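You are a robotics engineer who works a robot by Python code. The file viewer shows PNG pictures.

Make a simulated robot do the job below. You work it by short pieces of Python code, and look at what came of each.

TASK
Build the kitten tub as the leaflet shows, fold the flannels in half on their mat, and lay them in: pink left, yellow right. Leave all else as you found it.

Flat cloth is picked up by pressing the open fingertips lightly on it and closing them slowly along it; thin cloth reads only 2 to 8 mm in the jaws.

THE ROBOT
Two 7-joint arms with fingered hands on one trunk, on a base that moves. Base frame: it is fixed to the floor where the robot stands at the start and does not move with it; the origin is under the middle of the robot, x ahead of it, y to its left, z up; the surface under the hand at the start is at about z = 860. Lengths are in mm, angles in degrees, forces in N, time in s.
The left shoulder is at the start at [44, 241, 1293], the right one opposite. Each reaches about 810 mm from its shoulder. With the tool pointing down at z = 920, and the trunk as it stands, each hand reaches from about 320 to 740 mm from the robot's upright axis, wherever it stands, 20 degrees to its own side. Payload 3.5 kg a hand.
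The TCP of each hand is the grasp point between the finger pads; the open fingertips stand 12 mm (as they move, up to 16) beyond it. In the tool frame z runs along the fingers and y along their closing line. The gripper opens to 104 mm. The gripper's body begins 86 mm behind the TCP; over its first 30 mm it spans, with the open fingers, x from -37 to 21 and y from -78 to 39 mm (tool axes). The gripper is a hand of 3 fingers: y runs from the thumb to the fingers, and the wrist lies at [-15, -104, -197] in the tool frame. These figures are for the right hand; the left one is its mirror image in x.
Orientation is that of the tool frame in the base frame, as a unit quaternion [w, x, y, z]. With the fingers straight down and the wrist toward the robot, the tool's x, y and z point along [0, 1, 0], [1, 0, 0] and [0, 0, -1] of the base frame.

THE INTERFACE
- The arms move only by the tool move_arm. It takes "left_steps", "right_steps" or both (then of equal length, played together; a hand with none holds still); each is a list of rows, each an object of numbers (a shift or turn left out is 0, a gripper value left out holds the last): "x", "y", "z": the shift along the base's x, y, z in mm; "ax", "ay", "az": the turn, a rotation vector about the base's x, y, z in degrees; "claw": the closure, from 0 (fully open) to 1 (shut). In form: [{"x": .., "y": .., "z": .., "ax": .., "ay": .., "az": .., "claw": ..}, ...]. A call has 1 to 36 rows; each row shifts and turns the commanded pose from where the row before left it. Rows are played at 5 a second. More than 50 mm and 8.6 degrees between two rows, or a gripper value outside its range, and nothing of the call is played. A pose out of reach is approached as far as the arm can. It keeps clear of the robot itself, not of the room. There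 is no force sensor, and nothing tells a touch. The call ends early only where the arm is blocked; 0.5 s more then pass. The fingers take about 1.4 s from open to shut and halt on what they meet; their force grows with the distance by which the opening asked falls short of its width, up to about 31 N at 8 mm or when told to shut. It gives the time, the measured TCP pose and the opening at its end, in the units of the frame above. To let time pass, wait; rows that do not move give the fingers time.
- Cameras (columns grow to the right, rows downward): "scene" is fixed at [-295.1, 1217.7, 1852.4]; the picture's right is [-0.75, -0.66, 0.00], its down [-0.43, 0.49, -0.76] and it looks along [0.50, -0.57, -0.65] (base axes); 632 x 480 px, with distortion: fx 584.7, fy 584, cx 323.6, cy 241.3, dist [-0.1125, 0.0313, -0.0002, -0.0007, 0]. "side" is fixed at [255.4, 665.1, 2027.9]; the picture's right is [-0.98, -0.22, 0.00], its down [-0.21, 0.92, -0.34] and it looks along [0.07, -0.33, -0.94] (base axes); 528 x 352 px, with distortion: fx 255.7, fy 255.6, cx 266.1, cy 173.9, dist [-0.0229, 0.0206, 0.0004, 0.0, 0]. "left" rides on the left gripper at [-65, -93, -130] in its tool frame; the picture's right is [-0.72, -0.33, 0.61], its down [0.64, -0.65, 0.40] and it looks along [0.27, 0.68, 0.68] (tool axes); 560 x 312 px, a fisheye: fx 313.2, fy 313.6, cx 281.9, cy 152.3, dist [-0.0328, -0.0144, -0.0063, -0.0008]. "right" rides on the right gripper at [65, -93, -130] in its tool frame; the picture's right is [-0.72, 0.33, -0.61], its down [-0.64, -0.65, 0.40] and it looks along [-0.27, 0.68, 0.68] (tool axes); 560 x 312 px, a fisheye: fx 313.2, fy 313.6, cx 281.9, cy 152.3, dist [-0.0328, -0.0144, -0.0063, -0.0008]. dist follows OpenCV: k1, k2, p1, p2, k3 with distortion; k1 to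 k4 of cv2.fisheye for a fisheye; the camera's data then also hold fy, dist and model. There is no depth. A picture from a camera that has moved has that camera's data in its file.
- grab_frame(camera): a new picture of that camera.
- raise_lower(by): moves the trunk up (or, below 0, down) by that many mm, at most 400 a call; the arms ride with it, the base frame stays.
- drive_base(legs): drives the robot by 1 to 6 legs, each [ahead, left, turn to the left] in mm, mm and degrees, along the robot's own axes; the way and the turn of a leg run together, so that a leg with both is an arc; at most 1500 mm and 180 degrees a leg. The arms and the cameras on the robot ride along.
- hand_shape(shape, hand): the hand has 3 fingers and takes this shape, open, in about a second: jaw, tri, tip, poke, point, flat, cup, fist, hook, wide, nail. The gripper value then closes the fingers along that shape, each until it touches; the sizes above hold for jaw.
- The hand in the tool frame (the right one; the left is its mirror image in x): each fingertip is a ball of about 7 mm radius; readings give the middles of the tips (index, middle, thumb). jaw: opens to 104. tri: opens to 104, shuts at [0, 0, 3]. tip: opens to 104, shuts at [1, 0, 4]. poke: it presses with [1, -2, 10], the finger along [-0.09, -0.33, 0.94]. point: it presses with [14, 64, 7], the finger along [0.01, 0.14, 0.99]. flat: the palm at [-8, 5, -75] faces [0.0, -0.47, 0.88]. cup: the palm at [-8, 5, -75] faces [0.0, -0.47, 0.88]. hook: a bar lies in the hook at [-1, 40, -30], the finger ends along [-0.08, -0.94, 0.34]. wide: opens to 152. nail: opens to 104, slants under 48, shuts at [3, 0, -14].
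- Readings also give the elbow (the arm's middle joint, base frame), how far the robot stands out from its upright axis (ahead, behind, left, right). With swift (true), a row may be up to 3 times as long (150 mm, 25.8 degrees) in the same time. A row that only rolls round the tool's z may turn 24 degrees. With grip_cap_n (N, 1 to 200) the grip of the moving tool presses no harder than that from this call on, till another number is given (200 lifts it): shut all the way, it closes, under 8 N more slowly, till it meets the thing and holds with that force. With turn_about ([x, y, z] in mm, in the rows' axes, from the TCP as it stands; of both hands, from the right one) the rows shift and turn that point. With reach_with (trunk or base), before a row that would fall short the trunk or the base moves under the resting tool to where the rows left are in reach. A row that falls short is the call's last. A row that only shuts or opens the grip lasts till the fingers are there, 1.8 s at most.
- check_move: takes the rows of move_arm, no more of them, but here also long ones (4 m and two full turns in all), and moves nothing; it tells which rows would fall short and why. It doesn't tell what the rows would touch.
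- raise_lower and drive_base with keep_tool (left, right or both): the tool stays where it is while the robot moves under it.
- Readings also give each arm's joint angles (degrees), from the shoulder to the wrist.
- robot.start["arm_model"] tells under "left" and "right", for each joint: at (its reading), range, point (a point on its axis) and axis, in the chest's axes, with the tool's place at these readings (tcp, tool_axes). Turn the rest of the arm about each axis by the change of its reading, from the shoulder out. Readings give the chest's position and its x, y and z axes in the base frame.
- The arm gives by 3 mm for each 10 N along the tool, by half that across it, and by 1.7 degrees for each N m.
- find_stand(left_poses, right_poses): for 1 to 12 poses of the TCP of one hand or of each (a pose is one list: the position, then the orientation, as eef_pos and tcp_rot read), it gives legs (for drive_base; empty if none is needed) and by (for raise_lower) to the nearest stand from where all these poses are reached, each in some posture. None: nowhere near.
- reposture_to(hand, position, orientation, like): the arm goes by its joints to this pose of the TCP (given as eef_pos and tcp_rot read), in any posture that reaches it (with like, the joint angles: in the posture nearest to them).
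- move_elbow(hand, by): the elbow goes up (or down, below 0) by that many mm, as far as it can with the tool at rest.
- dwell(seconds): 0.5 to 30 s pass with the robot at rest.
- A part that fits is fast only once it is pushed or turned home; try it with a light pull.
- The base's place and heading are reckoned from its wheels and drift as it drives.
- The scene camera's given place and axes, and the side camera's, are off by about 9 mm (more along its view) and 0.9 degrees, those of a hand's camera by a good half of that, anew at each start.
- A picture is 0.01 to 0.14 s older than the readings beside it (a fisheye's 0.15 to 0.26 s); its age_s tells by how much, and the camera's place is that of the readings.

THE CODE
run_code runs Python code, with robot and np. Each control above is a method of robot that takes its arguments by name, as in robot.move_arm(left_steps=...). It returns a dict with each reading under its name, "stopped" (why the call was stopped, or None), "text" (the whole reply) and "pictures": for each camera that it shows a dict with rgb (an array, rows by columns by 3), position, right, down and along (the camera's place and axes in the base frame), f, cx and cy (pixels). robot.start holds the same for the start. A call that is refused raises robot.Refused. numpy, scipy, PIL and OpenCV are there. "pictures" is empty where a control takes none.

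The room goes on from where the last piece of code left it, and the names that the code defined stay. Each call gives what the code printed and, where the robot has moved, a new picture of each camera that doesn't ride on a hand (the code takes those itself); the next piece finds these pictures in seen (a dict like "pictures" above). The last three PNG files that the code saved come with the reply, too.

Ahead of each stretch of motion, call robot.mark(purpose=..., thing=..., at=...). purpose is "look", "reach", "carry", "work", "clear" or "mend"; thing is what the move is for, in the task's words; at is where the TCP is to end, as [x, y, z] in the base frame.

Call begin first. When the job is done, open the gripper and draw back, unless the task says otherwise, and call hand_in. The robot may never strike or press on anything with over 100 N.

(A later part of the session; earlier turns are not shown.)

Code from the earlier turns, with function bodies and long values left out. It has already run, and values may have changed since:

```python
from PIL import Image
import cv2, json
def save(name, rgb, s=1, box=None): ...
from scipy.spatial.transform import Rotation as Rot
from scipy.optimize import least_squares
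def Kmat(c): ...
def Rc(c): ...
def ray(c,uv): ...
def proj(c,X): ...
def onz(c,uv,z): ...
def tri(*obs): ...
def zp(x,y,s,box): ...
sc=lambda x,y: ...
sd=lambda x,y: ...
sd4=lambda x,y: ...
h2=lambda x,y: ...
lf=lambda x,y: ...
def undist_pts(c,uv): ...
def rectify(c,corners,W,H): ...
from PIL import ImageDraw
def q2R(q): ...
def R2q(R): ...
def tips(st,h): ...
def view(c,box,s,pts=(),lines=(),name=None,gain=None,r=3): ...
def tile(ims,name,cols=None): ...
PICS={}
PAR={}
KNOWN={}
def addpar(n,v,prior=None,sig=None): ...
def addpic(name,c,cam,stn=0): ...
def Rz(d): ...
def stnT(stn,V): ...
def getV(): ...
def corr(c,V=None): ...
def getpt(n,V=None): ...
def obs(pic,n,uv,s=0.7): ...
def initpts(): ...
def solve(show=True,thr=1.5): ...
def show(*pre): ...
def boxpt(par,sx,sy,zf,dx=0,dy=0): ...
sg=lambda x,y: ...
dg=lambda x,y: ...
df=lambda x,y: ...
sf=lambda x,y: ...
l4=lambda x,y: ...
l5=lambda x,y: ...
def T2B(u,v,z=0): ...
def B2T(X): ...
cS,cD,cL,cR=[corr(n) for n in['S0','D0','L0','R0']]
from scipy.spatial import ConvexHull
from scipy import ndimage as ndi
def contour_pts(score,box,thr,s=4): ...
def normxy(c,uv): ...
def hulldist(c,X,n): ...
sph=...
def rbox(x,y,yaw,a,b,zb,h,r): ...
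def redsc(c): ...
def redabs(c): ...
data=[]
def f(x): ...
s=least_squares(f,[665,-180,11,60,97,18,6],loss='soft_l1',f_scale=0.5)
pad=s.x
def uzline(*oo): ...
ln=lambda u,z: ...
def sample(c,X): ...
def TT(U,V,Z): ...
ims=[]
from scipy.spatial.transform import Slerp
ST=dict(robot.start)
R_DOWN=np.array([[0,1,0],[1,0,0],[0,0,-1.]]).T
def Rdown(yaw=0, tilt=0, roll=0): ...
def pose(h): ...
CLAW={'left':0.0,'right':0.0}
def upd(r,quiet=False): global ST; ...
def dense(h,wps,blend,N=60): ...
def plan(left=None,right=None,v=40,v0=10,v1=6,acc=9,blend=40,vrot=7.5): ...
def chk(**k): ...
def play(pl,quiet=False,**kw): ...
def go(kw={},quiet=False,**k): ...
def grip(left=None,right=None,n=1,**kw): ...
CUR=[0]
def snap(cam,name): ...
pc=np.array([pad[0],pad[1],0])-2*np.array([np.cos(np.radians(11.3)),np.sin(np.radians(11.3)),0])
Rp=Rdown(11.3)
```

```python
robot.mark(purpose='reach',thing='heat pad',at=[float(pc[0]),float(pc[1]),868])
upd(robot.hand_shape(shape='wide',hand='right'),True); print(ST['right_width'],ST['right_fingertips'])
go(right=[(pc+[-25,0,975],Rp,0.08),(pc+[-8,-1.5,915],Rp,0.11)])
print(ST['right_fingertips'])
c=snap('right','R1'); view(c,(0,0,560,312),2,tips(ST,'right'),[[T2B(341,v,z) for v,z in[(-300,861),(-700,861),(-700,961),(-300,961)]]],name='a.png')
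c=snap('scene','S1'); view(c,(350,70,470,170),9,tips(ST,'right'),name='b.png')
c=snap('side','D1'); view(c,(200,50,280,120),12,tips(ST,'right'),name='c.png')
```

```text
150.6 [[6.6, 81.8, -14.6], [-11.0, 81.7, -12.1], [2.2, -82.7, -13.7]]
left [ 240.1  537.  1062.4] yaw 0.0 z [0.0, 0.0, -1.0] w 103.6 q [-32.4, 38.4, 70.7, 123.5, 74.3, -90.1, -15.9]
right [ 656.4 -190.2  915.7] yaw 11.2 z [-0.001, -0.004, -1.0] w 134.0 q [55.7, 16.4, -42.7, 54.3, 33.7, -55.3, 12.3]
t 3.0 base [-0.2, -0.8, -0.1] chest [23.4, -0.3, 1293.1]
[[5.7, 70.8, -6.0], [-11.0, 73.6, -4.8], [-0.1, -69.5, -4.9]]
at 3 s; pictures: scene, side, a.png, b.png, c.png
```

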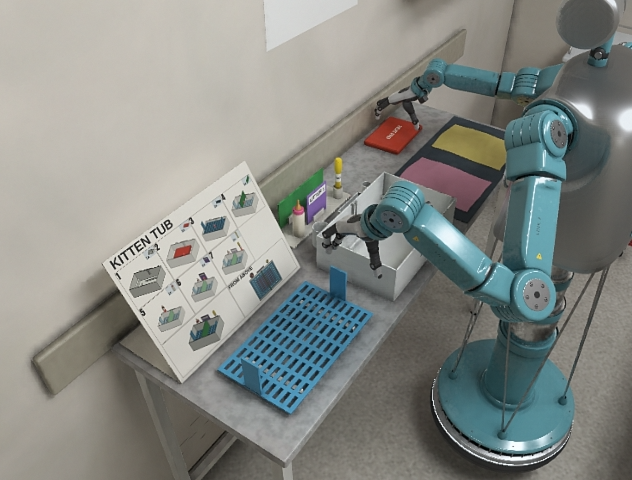

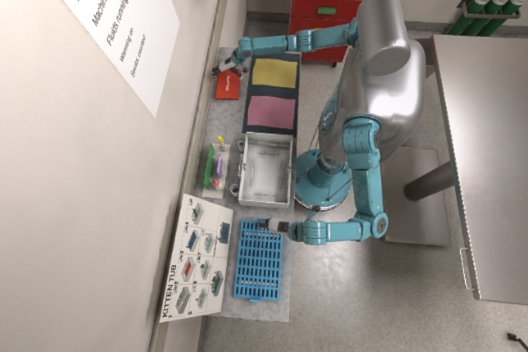

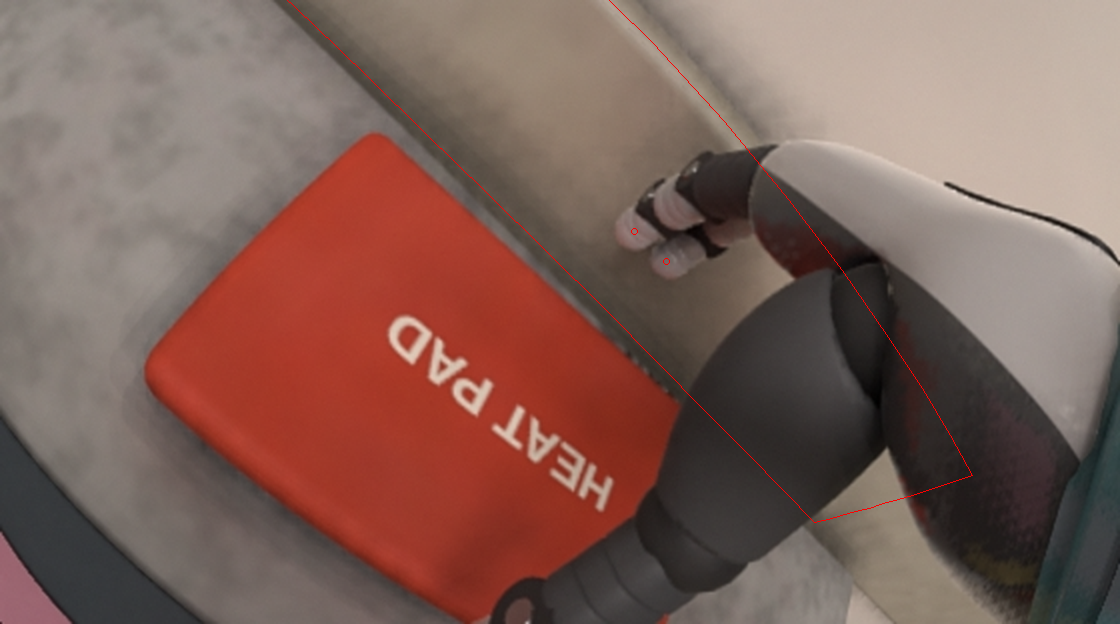

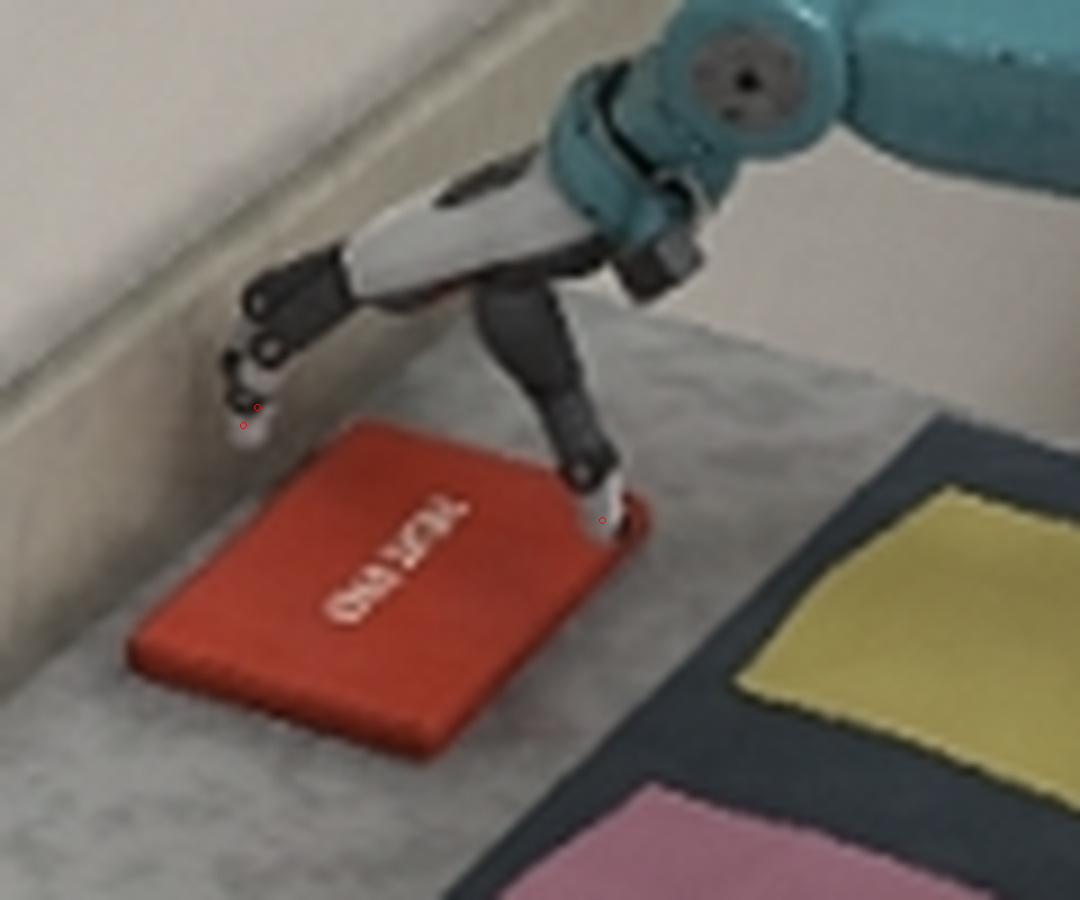

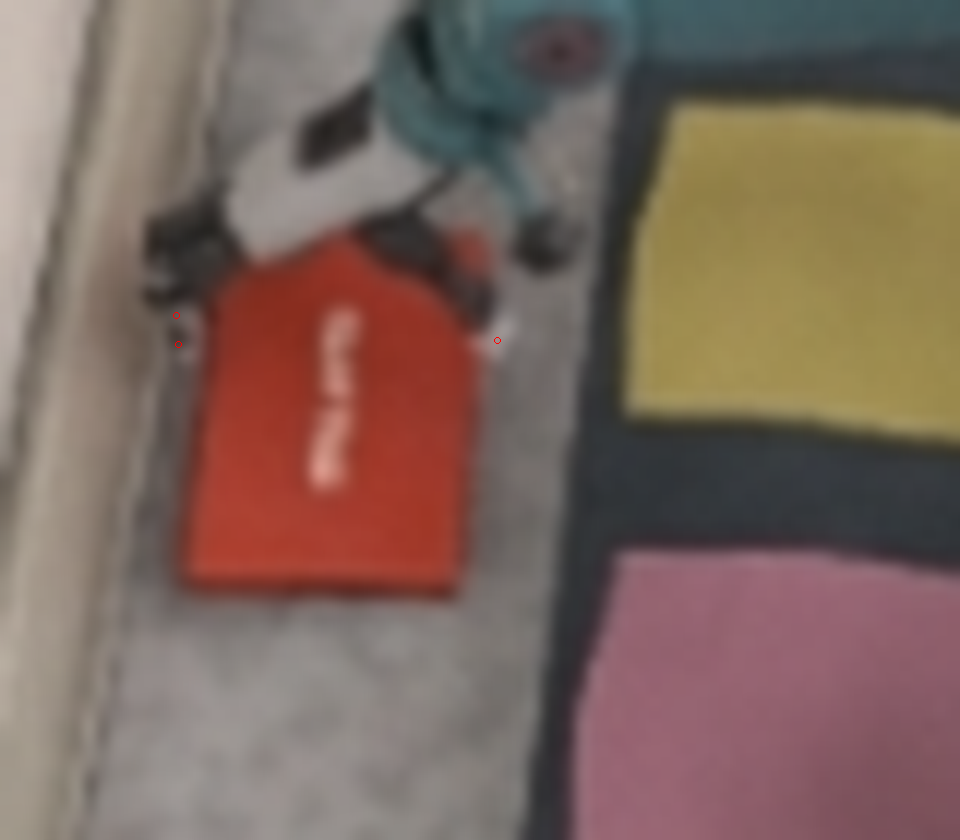

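```python
r=robot.grab_frame(camera='right'); print(r['text'])
c=corr('R1')
def fitpad(data,x0,fixz=861):
    def f(x):
        X=rbox(*x[:5],fixz,x[5],x[6]); return np.concatenate([hulldist(c,X,n) for c,n in data]+[[(x[6]-7)/1]])
    s=least_squares(f,x0,loss='soft_l1',f_scale=0.5); return s.x,np.std(s.fun)
p=contour_pts(redabs(c),(60,50,350,312),45); p=p[(p[:,0]<335)&(p[:,1]<305)&(p[:,0]+p[:,1]*0.95<510)]
data1=data+[(c,normxy(c,p[::6]))]
pad,e=fitpad(data1,pad); print(pad,e,B2T([pad[0],pad[1],0]))
print(fitpad([data1[2],data1[3]],pad))
# text corners for height
print(tri((corr('R0'),zp(412,418,6,(190,110))),(c,h2(396,325))))
for nm,cc,vr in (('R1',c,(-420,-330)),):
    vv,zz=np.meshgrid(np.arange(*vr,2.0),np.arange(990,840,-2.0))
    print(nm,B2T(cc['position']),[(int(z),int(g)) for z,g in zip(zz[:,0],sample(cc,TT(340,vv,zz)).mean((1,2)))])
```

```text
taken
[ 665.9 -188.5   11.4   63.4   98.4   19.1    9.5] 0.7274762945743432 [ 251.7 -497.     0. ]
(array([ 666.2, -188.5,   11.4,   63.6,   98.4,   18.4,    9.2]), np.float64(0.7819622186513084))
(array([ 661.6, -142.9,  875. ]), [1.2, 2.3])
R1 [ 143.5 -437.7 1039.3] [(990, 0), (988, 0), (986, 0), (984, 0), (982, 0), (980, 0), (978, 0), (976, 0), (974, 0), (972, 0), (970, 0), (968, 0), (966, 0), (964, 0), (962, 0), (960, 0), (958, 0), (956, 0), (954, 2), (952, 5), (950, 8), (948, 11), (946, 14), (944, 17), (942, 17), (940, 20), (938, 23), (936, 26), (934, 29), (932, 32), (930, 35), (928, 38), (926, 41), (924, 44), (922, 50), (920, 53), (918, 56), (916, 59), (914, 62), (912, 65), (910, 68), (908, 71), (906, 73), (904, 75), (902, 76), (900, 78), (898, 83), (896, 84), (894, 85), (892, 86), (890, 88), (888, 89), (886, 94), (884, 95), (882, 97), (880, 97), (878, 95), (876, 94), (874, 96), (872, 94), (870, 88), (868, 85), (866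, 83), (864, 81), (862, 78), (860, 72), (858, 70), (856, 76), (854, 104), (852, 111), (850, 112), (848, 114), (846, 115), (844, 111), (842, 112)]
at 3 s; pictures: none, as the robot has not moved
```

```python
pc=np.array([664.6,-188.8,0]); Rp=Rdown(11.4)
go(right=[(pc+[0,0,893],Rp,0.07),(pc+[0,0,868.5],Rp,0.07)],v=15,v1=4,blend=10)
print(ST['right_fingertips'])
grip(right=0.4,n=3,grip_cap_n=25)
print(ST['right_fingertips'])
c=snap('right','R2'); view(c,(0,0,560,312),2,tips(ST,'right'),name='a.png')
c=snap('scene','S2'); view(c,(350,70,470,170),9,tips(ST,'right'),name='b.png')
```

```text
left [ 240.2  537.  1062.4] yaw 0.0 z [0.0, 0.0, -1.0] w 103.6 q [-32.4, 38.4, 70.7, 123.5, 74.3, -90.1, -15.9]
right [ 664.4 -187.8  868. ] yaw 11.8 z [0.006, -0.002, -1.0] w 142.3 q [56.9, 10.7, -42.5, 37.7, 35.9, -44.0, 5.0]
t 4.1 base [-0.2, -0.8, -0.1] chest [23.5, -0.3, 1293.1]
[[6.3, 77.3, -10.6], [-10.3, 78.1, -8.3], [0.0, -79.2, -10.3]]
left [ 239.7  537.  1062.5] yaw 0.0 z [0.0, 0.0, -1.0] w 103.6 q [-32.4, 38.4, 70.7, 123.5, 74.3, -90.1, -15.9]
right [ 664.4 -188.1  868.2] yaw 11.6 z [0.011, 0.004, -1.0] w 124.1 q [57.0, 10.7, -42.3, 37.5, 36.1, -43.6, 4.7]
t 6.0 base [-0.2, -0.8, -0.1] chest [22.9, -0.3, 1293.1]
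[[5.8, 68.9, -2.8], [-11.1, 67.7, -2.4], [-0.5, -70.8, -4.1]]
at 6 s; pictures: scene, side, a.png, b.png
```

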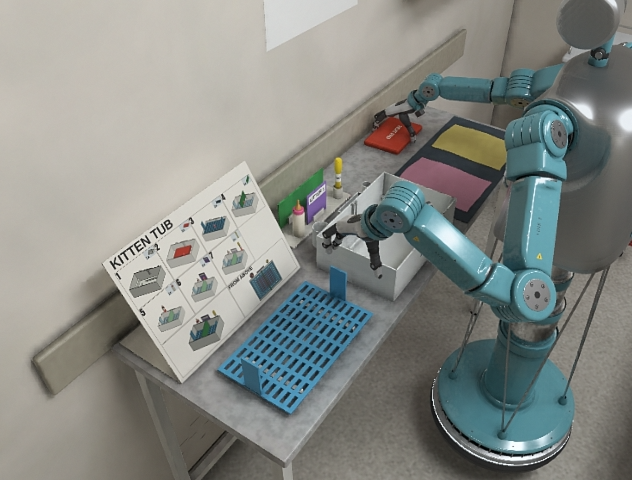

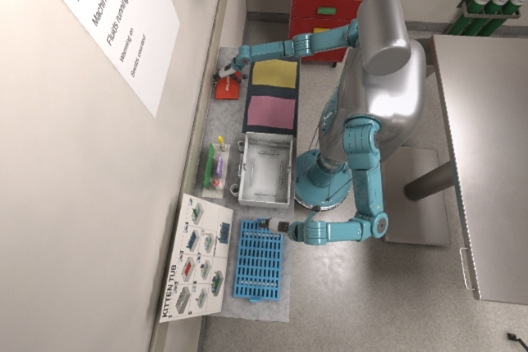

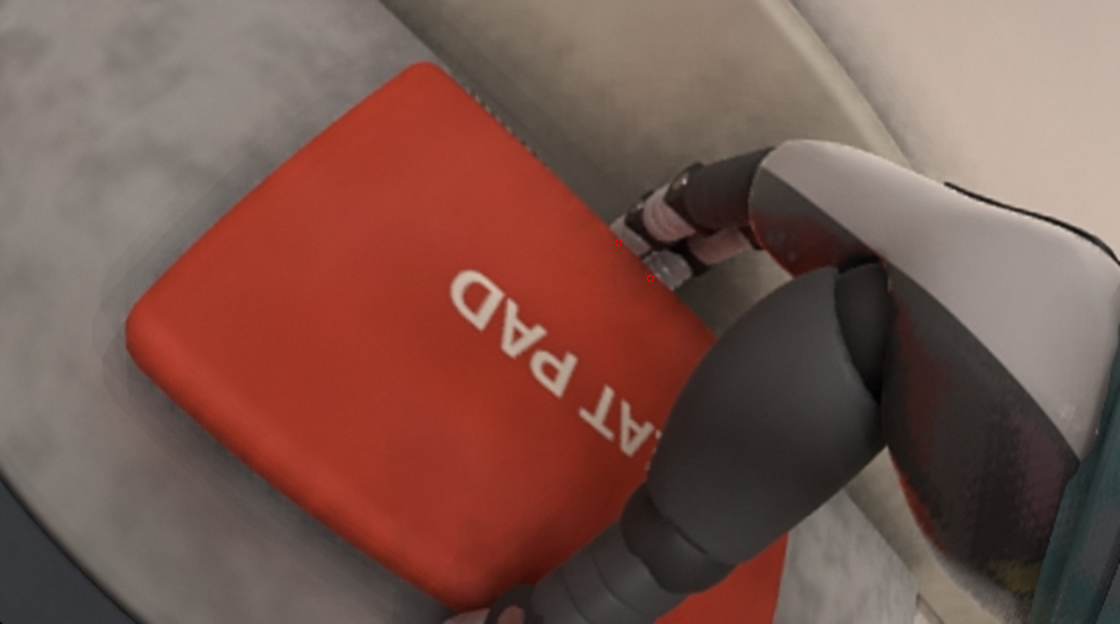

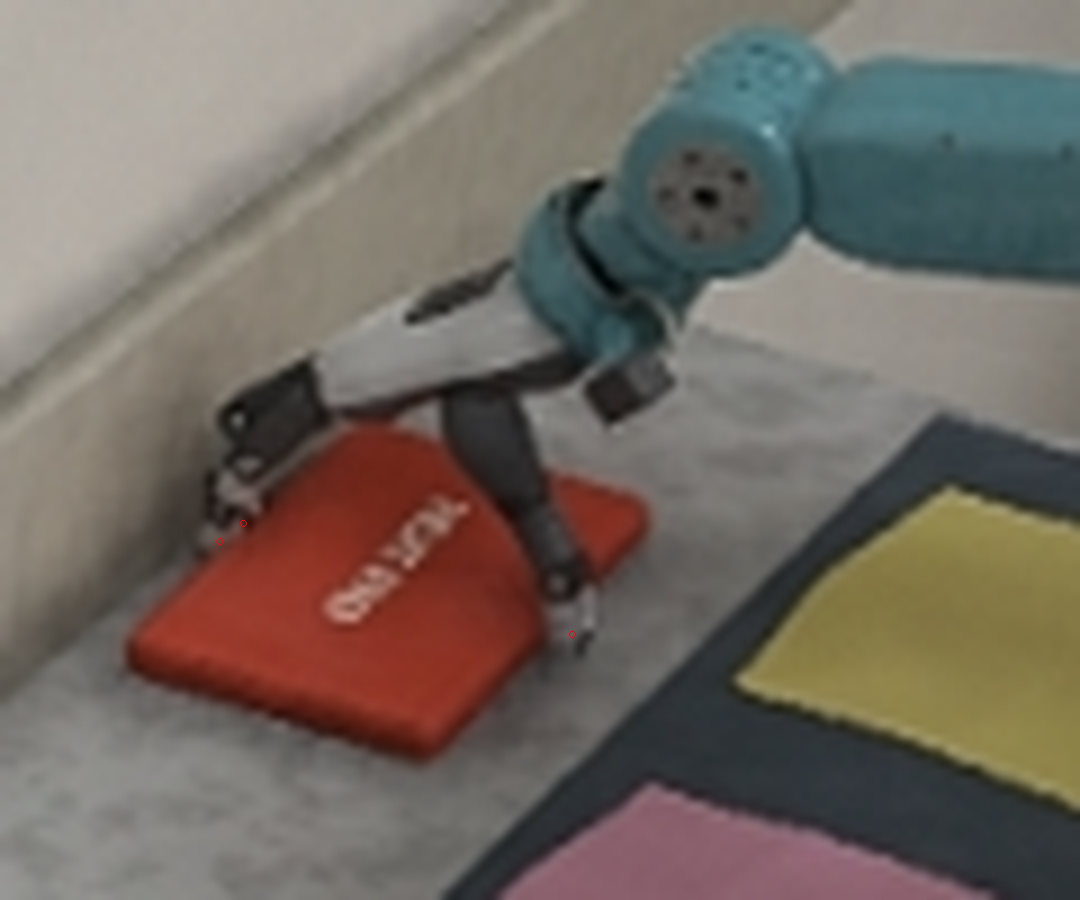

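```python
def P7(p,R): return [float(x) for x in list(p)+R2q(R)]
for (u0,v0) in[(-400,195),(-430,195),(-400,150)]:
    f=lambda u,v,z:[u-u0,v-v0,z]
    Lp=[P7(f(0,547,955),Rdown(-90)),P7(f(0,547,1060),Rdown(-90)),P7(f(0,156,1060),Rdown(-90)),P7(f(0,156,970),Rdown(-90))]
    Rq=[P7(f(0,0,872),Rdown(0)),P7(f(0,236,955),Rdown(90)),P7(f(0,236,1060),Rdown(90)),P7(f(0,-156,1060),Rdown(90)),P7(f(0,-156,970),Rdown(90)),P7(f(268,0,940),Rdown(0)),P7(f(0,0,1060),Rdown(90)),P7(f(222,-109,975),Rdown(0)),P7(f(214,94,950),Rdown(0))]
    r=robot.find_stand(left_poses=Lp,right_poses=Rq); print(u0,v0,r['text'])
f=lambda u,v,z:np.array([u+400,v-195,z])
def longchk(**k):
    out={}
    for h,wps in k.items():
        p,R=pose(h); rows=[]
        for q,Rn in wps:
            d=np.array(q)-p; a=np.degrees(Rot.from_matrix(Rn@R.T).as_rotvec()); rows.append(dict(x=float(d[0]),y=float(d[1]),z=float(d[2]),ax=float(a[0]),ay=float(a[1]),az=float(a[2]))); p,R=np.array(q,float),Rn
        out[h+'_steps']=rows
    print(robot.check_move(**out)['text'])
longchk(right=[(f(0,0,1020),Rdown(0)),(f(0,0,872),Rdown(0)),(f(0,0,1020),Rdown(0)),(f(0,236,1020),Rdown(90)),(f(0,236,955),Rdown(90)),(f(0,236,1060),Rdown(90)),(f(0,-156,1060),Rdown(90)),(f(0,-156,970),Rdown(90))])
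longchk(left=[(f(0,547,1020),Rdown(-90)),(f(0,547,955),Rdown(-90)),(f(0,547,1060),Rdown(-90)),(f(0,156,1060),Rdown(-90)),(f(0,156,970),Rdown(-90))])
```

```text
-400 195 legs: [[75.0, 0.0, 0.0]]
by: 0.0
-430 195 legs: [[150.0, 0.0, 0.0]]
by: 0.0
-400 150 legs: [[75.0, 0.0, 0.0]]
by: 0.0
every row is in reach
right fingertips at the last pose, as now bent (base frame): [[394.0, -281.0, 972.0], [411.0, -282.0, 971.0], [400.0, -420.0, 974.0]]
every row is in reach
left fingertips at the last pose, as now bent (base frame): [[393.0, -97.0, 968.0], [410.0, -98.0, 967.0], [399.0, 20.0, 969.0]]
at 6 s; pictures: scene, side
```

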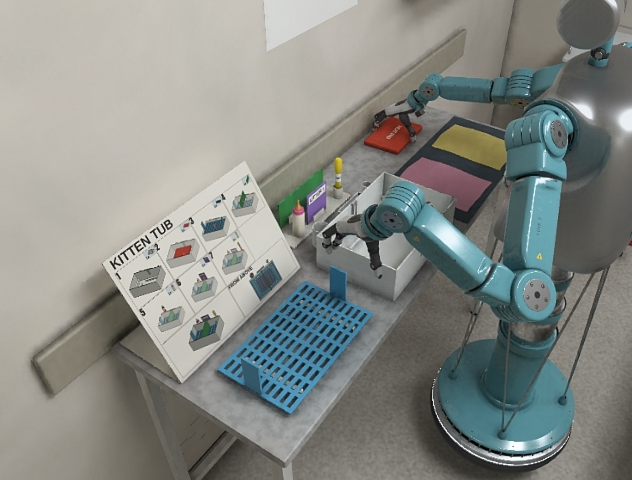

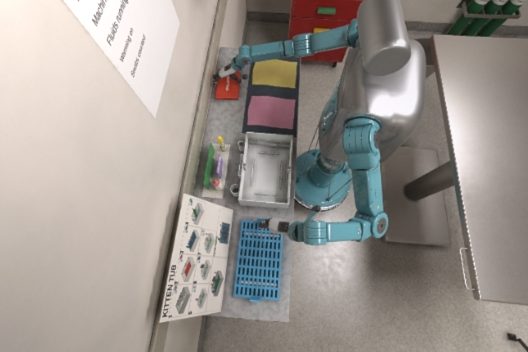

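```python
for u0,v0 in[(-385,195),(-385,160),(-385,120)]:
    f=lambda u,v,z:[u-u0,v-v0,z]
    print('stand',u0,v0)
    for nm,p in[('div',(268,0,940)),('div hi',(268,0,1060)),('therm',(222,-109,975)),('therm hi',(222,-109,1070)),('bottle',(214,94,950)),('bottle hi',(214,94,1070)),('card',(217,4,950))]:
        print(' ',nm,'R',robot.find_stand(right_poses=[P7(f(*p),Rdown(0))])['text'].replace('\n',' '),'| L',robot.find_stand(left_poses=[P7(f(*p),Rdown(0))])['text'].replace('\n',' '))
    Lp=[P7(f(0,547,955),Rdown(-90)),P7(f(0,547,1060),Rdown(-90)),P7(f(0,156,1060),Rdown(-90)),P7(f(0,156,970),Rdown(-90))]
    Rq=[P7(f(0,0,872),Rdown(0)),P7(f(0,236,955),Rdown(90)),P7(f(0,236,1060),Rdown(90)),P7(f(0,-156,1060),Rdown(90)),P7(f(0,-156,970),Rdown(90))]
    print('  grid',robot.find_stand(left_poses=Lp,right_poses=Rq)['text'].replace('\n',' '))
```

```text
stand -385 195
  div R legs: [[75.0, 0.0, 0.0]] by: 0.0 | L legs: [[150.0, -150.0, 0.0]] by: -100.0
  div hi R legs: [[75.0, 0.0, 0.0]] by: 0.0 | L legs: [[150.0, -150.0, 0.0]] by: 0.0
  therm R legs: [] by: -100.0 | L legs: [[150.0, -225.0, 0.0]] by: 0.0
  therm hi R legs: [] by: 0.0 | L legs: [[150.0, -225.0, 0.0]] by: 0.0
  bottle R legs: [] by: -100.0 | L legs: [[150.0, 0.0, 0.0]] by: 0.0
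  bottle hi R legs: [] by: 0.0 | L legs: [[75.0, -75.0, 0.0]] by: 0.0
  card R legs: [] by: -100.0 | L legs: [[150.0, -150.0, 0.0]] by: 0.0
  grid legs: [] by: 0.0
stand -385 160
  div R legs: [[75.0, 0.0, 0.0]] by: 0.0 | L legs: [[150.0, -150.0, 0.0]] by: 0.0
  div hi R legs: [[75.0, 0.0, 0.0]] by: 0.0 | L legs: [[150.0, -150.0, 0.0]] by: 0.0
  therm R legs: [] by: -100.0 | L legs: [[150.0, -150.0, 0.0]] by: -100.0
  therm hi R legs: [] by: 0.0 | L legs: [[150.0, -150.0, 0.0]] by: 0.0
  bottle R legs: [] by: -100.0 | L legs: [[75.0, -75.0, 0.0]] by: 0.0
  bottle hi R legs: [] by: -100.0 | L legs: [[75.0, -75.0, 0.0]] by: 0.0
  card R legs: [] by: -100.0 | L legs: [[150.0, -75.0, 0.0]] by: 0.0
  grid legs: [] by: 0.0
stand -385 120
  div R legs: [[75.0, 0.0, 0.0]] by: 0.0 | L legs: [[150.0, -150.0, 0.0]] by: 0.0
  div hi R legs: [[75.0, 0.0, 0.0]] by: 0.0 | L legs: [[150.0, -75.0, 0.0]] by: 0.0
  therm R legs: [] by: -100.0 | L legs: [[150.0, -150.0, 0.0]] by: 0.0
  therm hi R legs: [] by: 0.0 | L legs: [[150.0, -150.0, 0.0]] by: 0.0
  bottle R legs: [[75.0, 0.0, 0.0]] by: 0.0 | L legs: [[75.0, -75.0, 0.0]] by: 0.0
  bottle hi R legs: [[75.0, 0.0, 0.0]] by: 0.0 | L legs: [[75.0, 0.0, 0.0]] by: 0.0
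  card R legs: [] by: -100.0 | L legs: [[75.0, -75.0, 0.0]] by: -100.0
  grid legs: [] by: -100.0
at 6 s; pictures: scene, side
```

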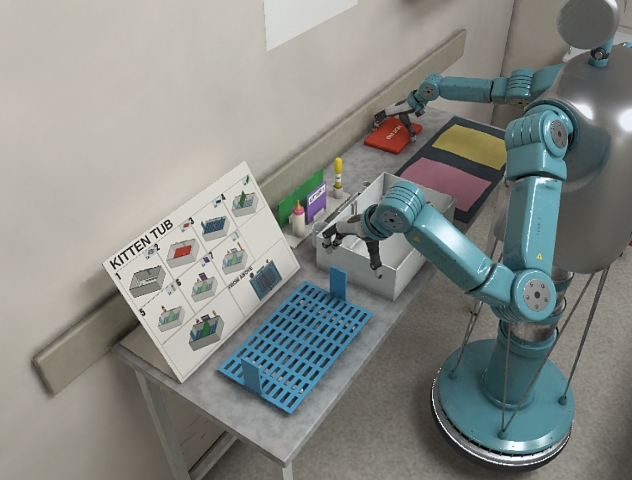

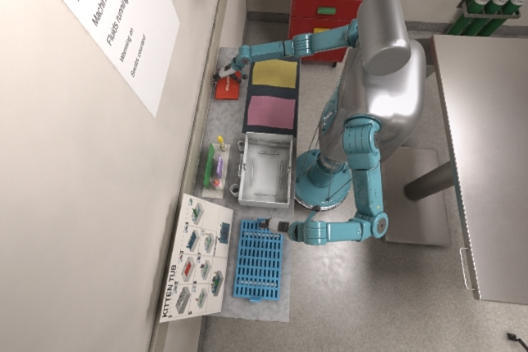

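```python
f=lambda u,v,z:np.array([u+385,v-195,z])
r_=robot.mark(purpose='carry',thing='heat pad',at=[345,267,873])
p,R=pose('right')
go(right=[(p+[-6,-1,45],Rp),([600,-192,990],Rdown(8)),([385,-195,1020],Rdown(0))],v=35,v0=6,acc=6,blend=[25,60])
print(ST['right_fingertips'])
c=snap('right','R3'); view(c,(0,0,560,312),2,tips(ST,'right'),name='a.png')
c=snap('scene','S3'); view(c,(380,80,520,190),8,tips(ST,'right'),name='b.png')
```

```text
left [ 240.1  537.  1062.4] yaw 0.0 z [0.0, 0.0, -1.0] w 103.6 q [-32.4, 38.4, 70.7, 123.5, 74.4, -90.1, -15.9]
right [ 384.5 -193.6 1020.3] yaw 0.2 z [-0.006, -0.0, -1.0] w 92.1 q [29.7, 42.5, -37.5, 140.6, 24.8, -102.1, 55.6]
t 9.4 base [-0.2, -0.8, -0.1] chest [23.4, -0.3, 1293.0]
[[6.6, 51.9, 4.7], [-11.5, 52.6, 3.5], [0.1, -53.4, 3.3]]
at 9 s; pictures: scene, side, a.png, b.png
```

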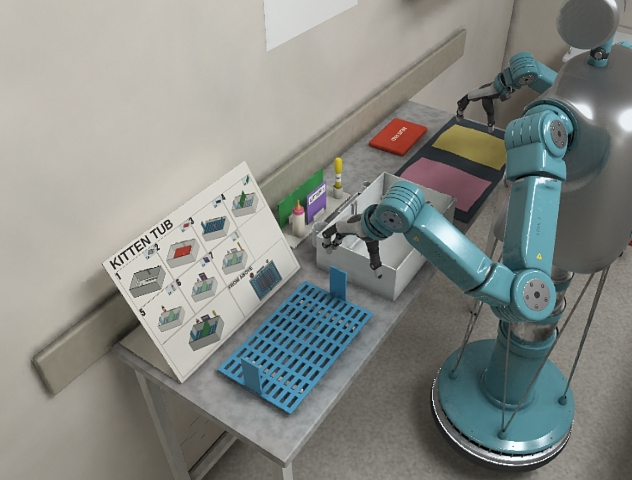

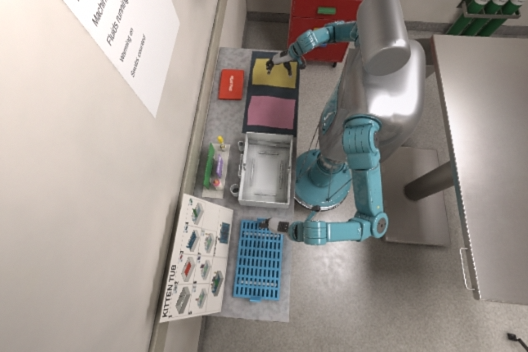

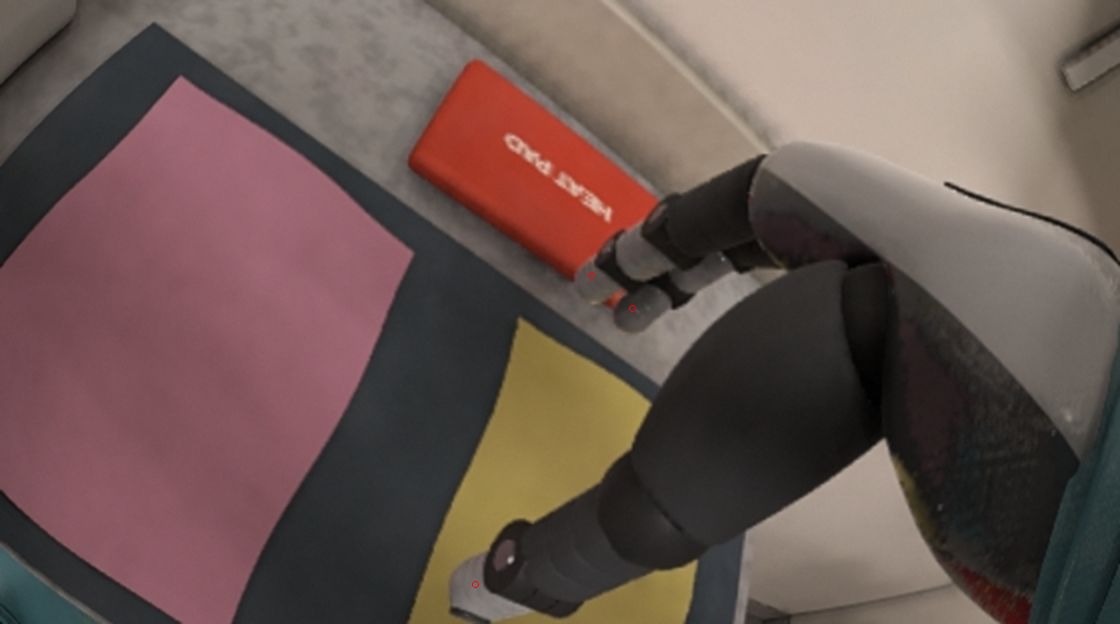

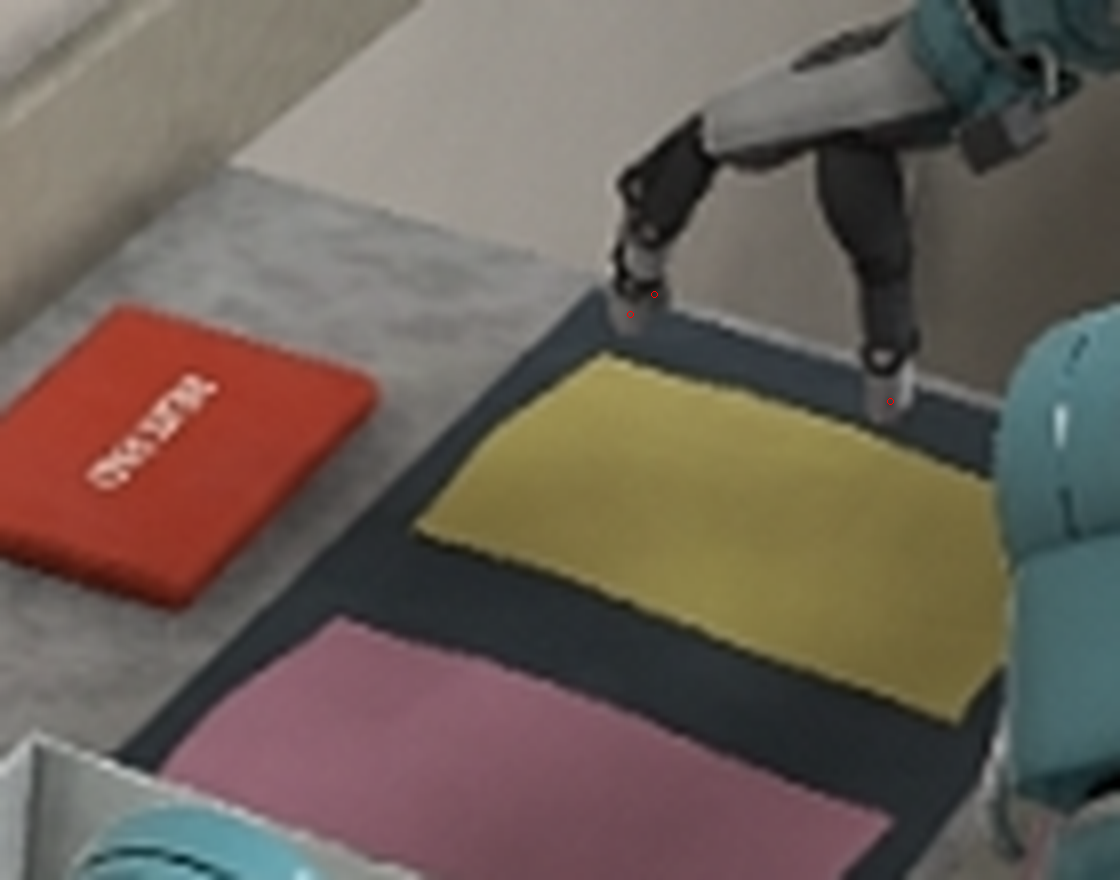

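```python
snap('side','D3')
h2_=lambda x,y: zp(x,y,2,(0,0))
obs('R3','pinkFL',h2(180,74)); obs('R3','pinkFR',h2(415,255)); obs('R3','yelFL',h2(519,316)); obs('R3','matFL',h2(154,22))
for nm in('R1','R3'):
    t=tips(PICS[nm]['st'],'right')
    for i in range(3): KNOWN['%s_t%d'%(nm,i)]=(t[i],0)
s3=lambda x,y: zp(x,y,8,(380,80))
obs('S3','R3_t0',s3(629,317),0.8); obs('S3','R3_t2',s3(886,401),0.8)
obs('R3','R3_t0',h2(597,281),2); obs('R3','R3_t1',h2(636,310),2); obs('R3','R3_t2',h2(482,588),3)
solve(); show('cam','z','tub')
c3,cS3,cD3=corr('R3'),corr('S3'),corr('D3')
dat=[]
p=contour_pts(redabs(c3),(195,20,340,160),50); p=p[(p[:,0]+p[:,1]*0.9<400)]; dat.append((c3,normxy(c3,p[::3])))
p=contour_pts(redabs(cS3),(358,110,432,162),45); dat.append((cS3,normxy(cS3,p[::3])))
p=contour_pts(redabs(cD3),(210,62,249,106),45); dat.append((cD3,normxy(cD3,p[::3])))
pad2,e=fitpad(dat,pad+[-20,0,0,0,0,0,0],PAR['z0']['v'][0]); print(pad2,e,B2T([pad2[0],pad2[1],0]))
view(corr('S2'),(365,100,430,160),16,tips(PICS['S2']['st'],'right'),name='a.png')
view(corr('R2'),(230,60,420,312),4,name='b.png')
view(c3,(190,10,360,180),6,name='c.png')
```

```text
cost 24.9 nobs 103
cam_scene [ 0.22  0.64  0.54 -4.46 -2.42 -8.27] +- [0.2 0.2 0.2 3.9 3.7 5. ]
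cam_side [ 0.81  0.11 -0.16  1.98 -1.36 -1.03] +- [0.2 0.3 0.2 5.9 5.5 3.2]
cam_left [-0.1  -0.1  -0.36  2.66  1.74  1.9 ] +- [0.3 0.3 0.2 1.7 1.4 1.8]
cam_right [ 0.59 -0.58  0.16 -4.22  2.61  0.32] +- [0.3 0.4 0.2 1.5 1.4 2. ]
z0 [861.14] +- [1.7]
tub [345.18 267.39   8.22 108.42 163.6  962.39] +- [1.4 1.6 0.3 0.8 1.2 1.7]
zmat [860.66] +- [1.8]
ztray [865.31] +- [2.]
[ 646.2 -190.9   10.3   63.6   97.8   20.4   10.2] 0.31984040234867006 [ 232.4 -496.6    0. ]
at 9 s; pictures: a.png, b.png, c.png
```

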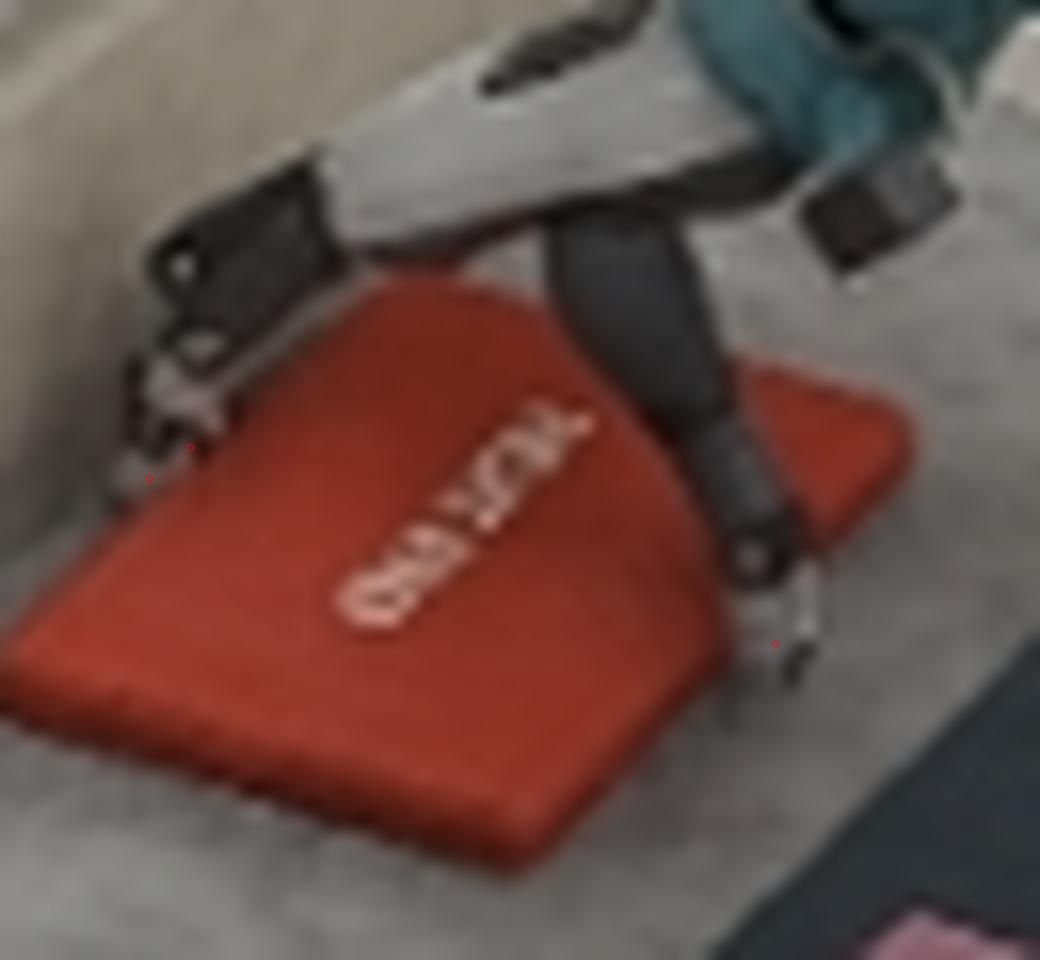

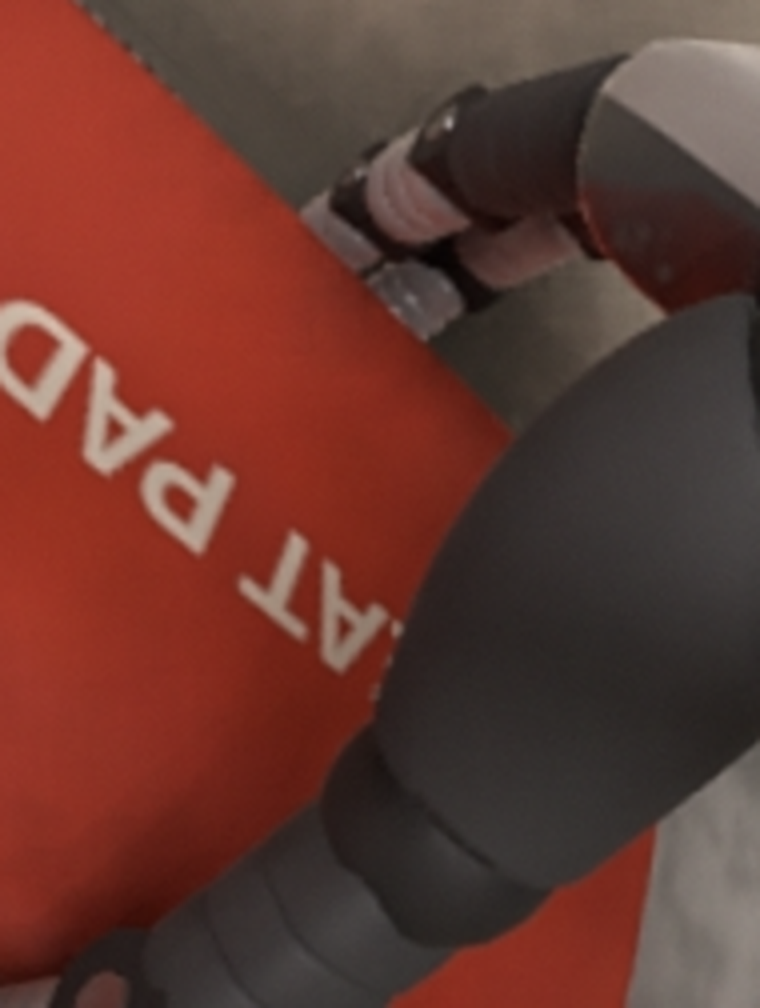

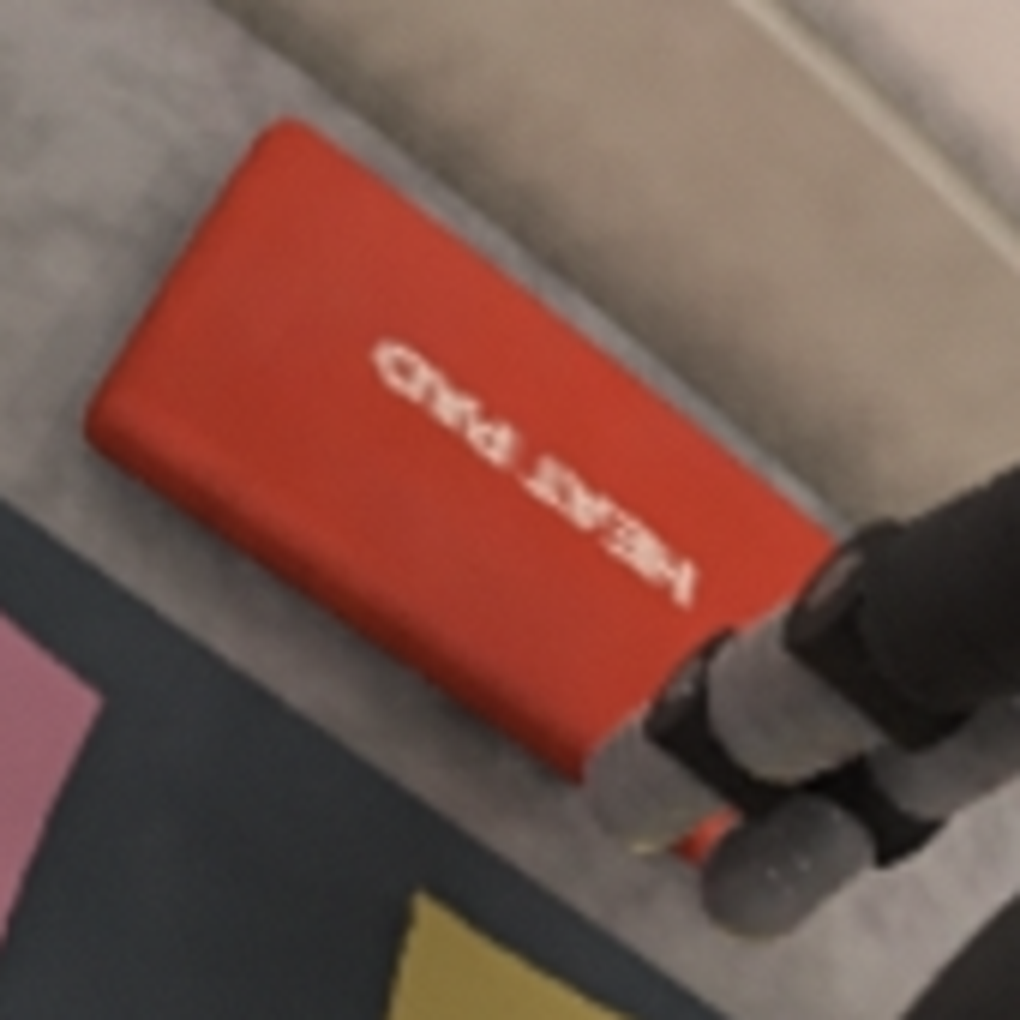

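```python
pc=np.array([646.2,-190.2,0]); Rp=Rdown(10.3)
robot.mark(purpose='mend',thing='heat pad',at=[646,-190,864])
go(right=[(pc+[-25,-3,960],Rp,0.06),(pc+[0,0,905],Rp,0.06),(pc+[0,0,864],Rp,0.06)],v=40,v1=4,acc=7,blend=[50,20])
print(ST['right_fingertips'])
grip(right=1.0,n=1,grip_cap_n=200)
print(ST['right_fingertips'])
c=snap('right','R4'); c=snap('scene','S4'); a=view(c,(365,100,440,165),12,tips(ST,'right'),name='a.png')
```

```text
left [ 240.2  537.  1062.4] yaw 0.0 z [0.0, 0.0, -1.0] w 103.6 q [-32.4, 38.4, 70.7, 123.5, 74.4, -90.1, -15.9]
right [ 648.5 -191.1  864.9] yaw 10.2 z [-0.001, -0.002, -1.0] w 143.0 q [52.6, 14.3, -42.8, 47.8, 32.1, -47.7, 11.8]
t 12.5 base [-0.2, -0.8, -0.1] chest [23.5, -0.3, 1293.0]
[[6.0, 78.6, -9.3], [-11.6, 79.4, -9.2], [0.1, -79.7, -10.7]]
left [ 239.9  537.1 1062.4] yaw 0.0 z [0.0, 0.0, -1.0] w 103.6 q [-32.4, 38.4, 70.7, 123.5, 74.4, -90.1, -15.9]
right [ 647.5 -190.4  865.3] yaw 10.1 z [0.008, 0.001, -1.0] w 133.4 q [52.5, 14.5, -42.8, 48.4, 31.8, -47.6, 12.1]
t 13.7 base [-0.2, -0.8, -0.1] chest [23.2, -0.2, 1293.0]
[[6.2, 70.7, -4.7], [-11.8, 68.5, -1.2], [-0.1, -79.5, -10.2]]
at 14 s; pictures: scene, side, a.png
```

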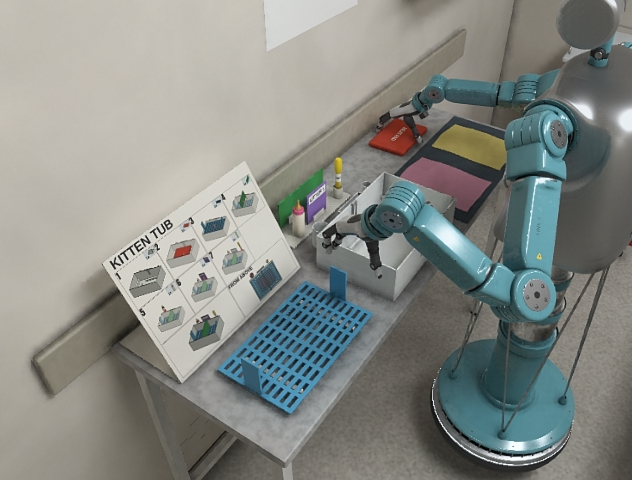

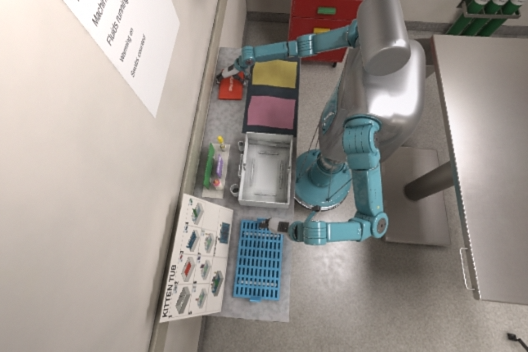

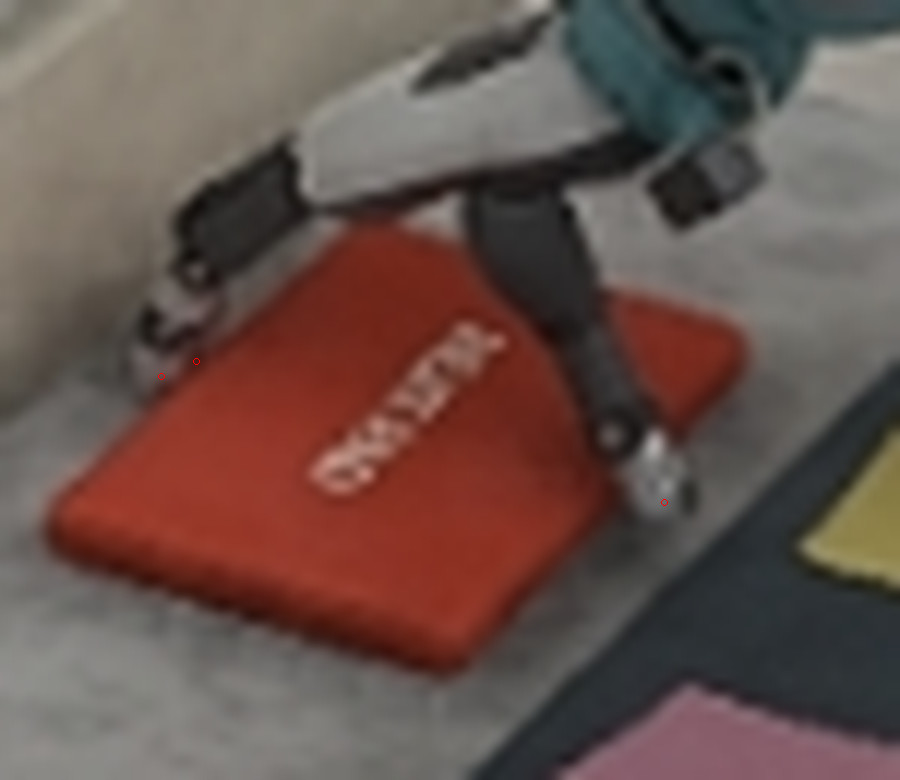

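```python
c=corr('R4'); X=rbox(*pad2[:5],861,pad2[5],pad2[6])
def boxlines(x,y,yaw,a,b,z0,z1):
    C=np.array([[a,b,0],[a,-b,0],[-a,-b,0],[-a,b,0],[a,b,0]])@Rz(yaw).T+[x,y,0]
    return [C+[0,0,z0],C+[0,0,z1]]+[[q+[0,0,z0],q+[0,0,z1]] for q in C[:4]]
bl=boxlines(*pad2[:3],62.5,97,860,879)
view(c,(0,0,560,312),2.3,tips(ST,'right'),bl,name='a.png')
cd=snap('side','D4')
tile([view(corr('S4'),(395,115,435,155),16,tips(ST,'right')),view(corr('S2'),(390,113,430,153),16,tips(PICS['S2']['st'],'right')),view(cd,(212,58,256,102),14.5,tips(ST,'right')),view(corr('S4'),(368,105,408,145),16,tips(ST,'right'))],'b.png',2)
print(tips(ST,'right'),tips(PICS['S2']['st'],'right'))
print(ST['text'])
```

```text
[[ 716.  -171.9  870.6]
 [ 717.  -190.   867.1]
 [ 569.2 -204.5  874.8]] [[ 730.7 -168.6  871.8]
 [ 732.9 -185.4  871.4]
 [ 595.1 -202.8  871.5]]
clock: 13.7
left_eef_pos: [239.9, 537.1, 1062.4]
left_tcp_rot: [0.0, 0.707, 0.707, 0.0]
left_width: 103.6
left_shape: jaw
left_fingertips: [[-6.1, 58.0, 2.9], [10.7, 59.3, 4.0], [0.0, -58.6, 2.6]]
left_joint angles: [-32.4, 38.4, 70.7, 123.5, 74.4, -90.1, -15.9]
left_elbow: [-77.5, 448.8, 1107.8]
right_eef_pos: [647.5, -190.4, 865.3]
right_tcp_rot: [0.003, 0.642, 0.767, 0.003]
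right_width: 133.4
right_shape: wide
right_fingertips: [[6.2, 70.7, -4.7], [-11.8, 68.5, -1.2], [-0.1, -79.5, -10.2]]
right_joint angles: [52.5, 14.5, -42.8, 48.4, 31.8, -47.6, 12.1]
right_elbow: [279.5, -295.2, 1110.2]
right joints allow a turn about the tool's z of: [50.0, -20.0]
trunk travel left (down, up): [-388.0, 366.0]
robot x, y, heading: [-0.2, -0.8, -0.1]
stands out: [733.0, 240.0, 596.0, 371.0]
chest position: [23.2, -0.2, 1293.0]
chest axes: [[0.9977, 0.0, -0.0677], [0.0, 1.0, -0.0001], [0.0677, 0.0001, 0.9977]]
at 14 s; pictures: a.png, b.png
```

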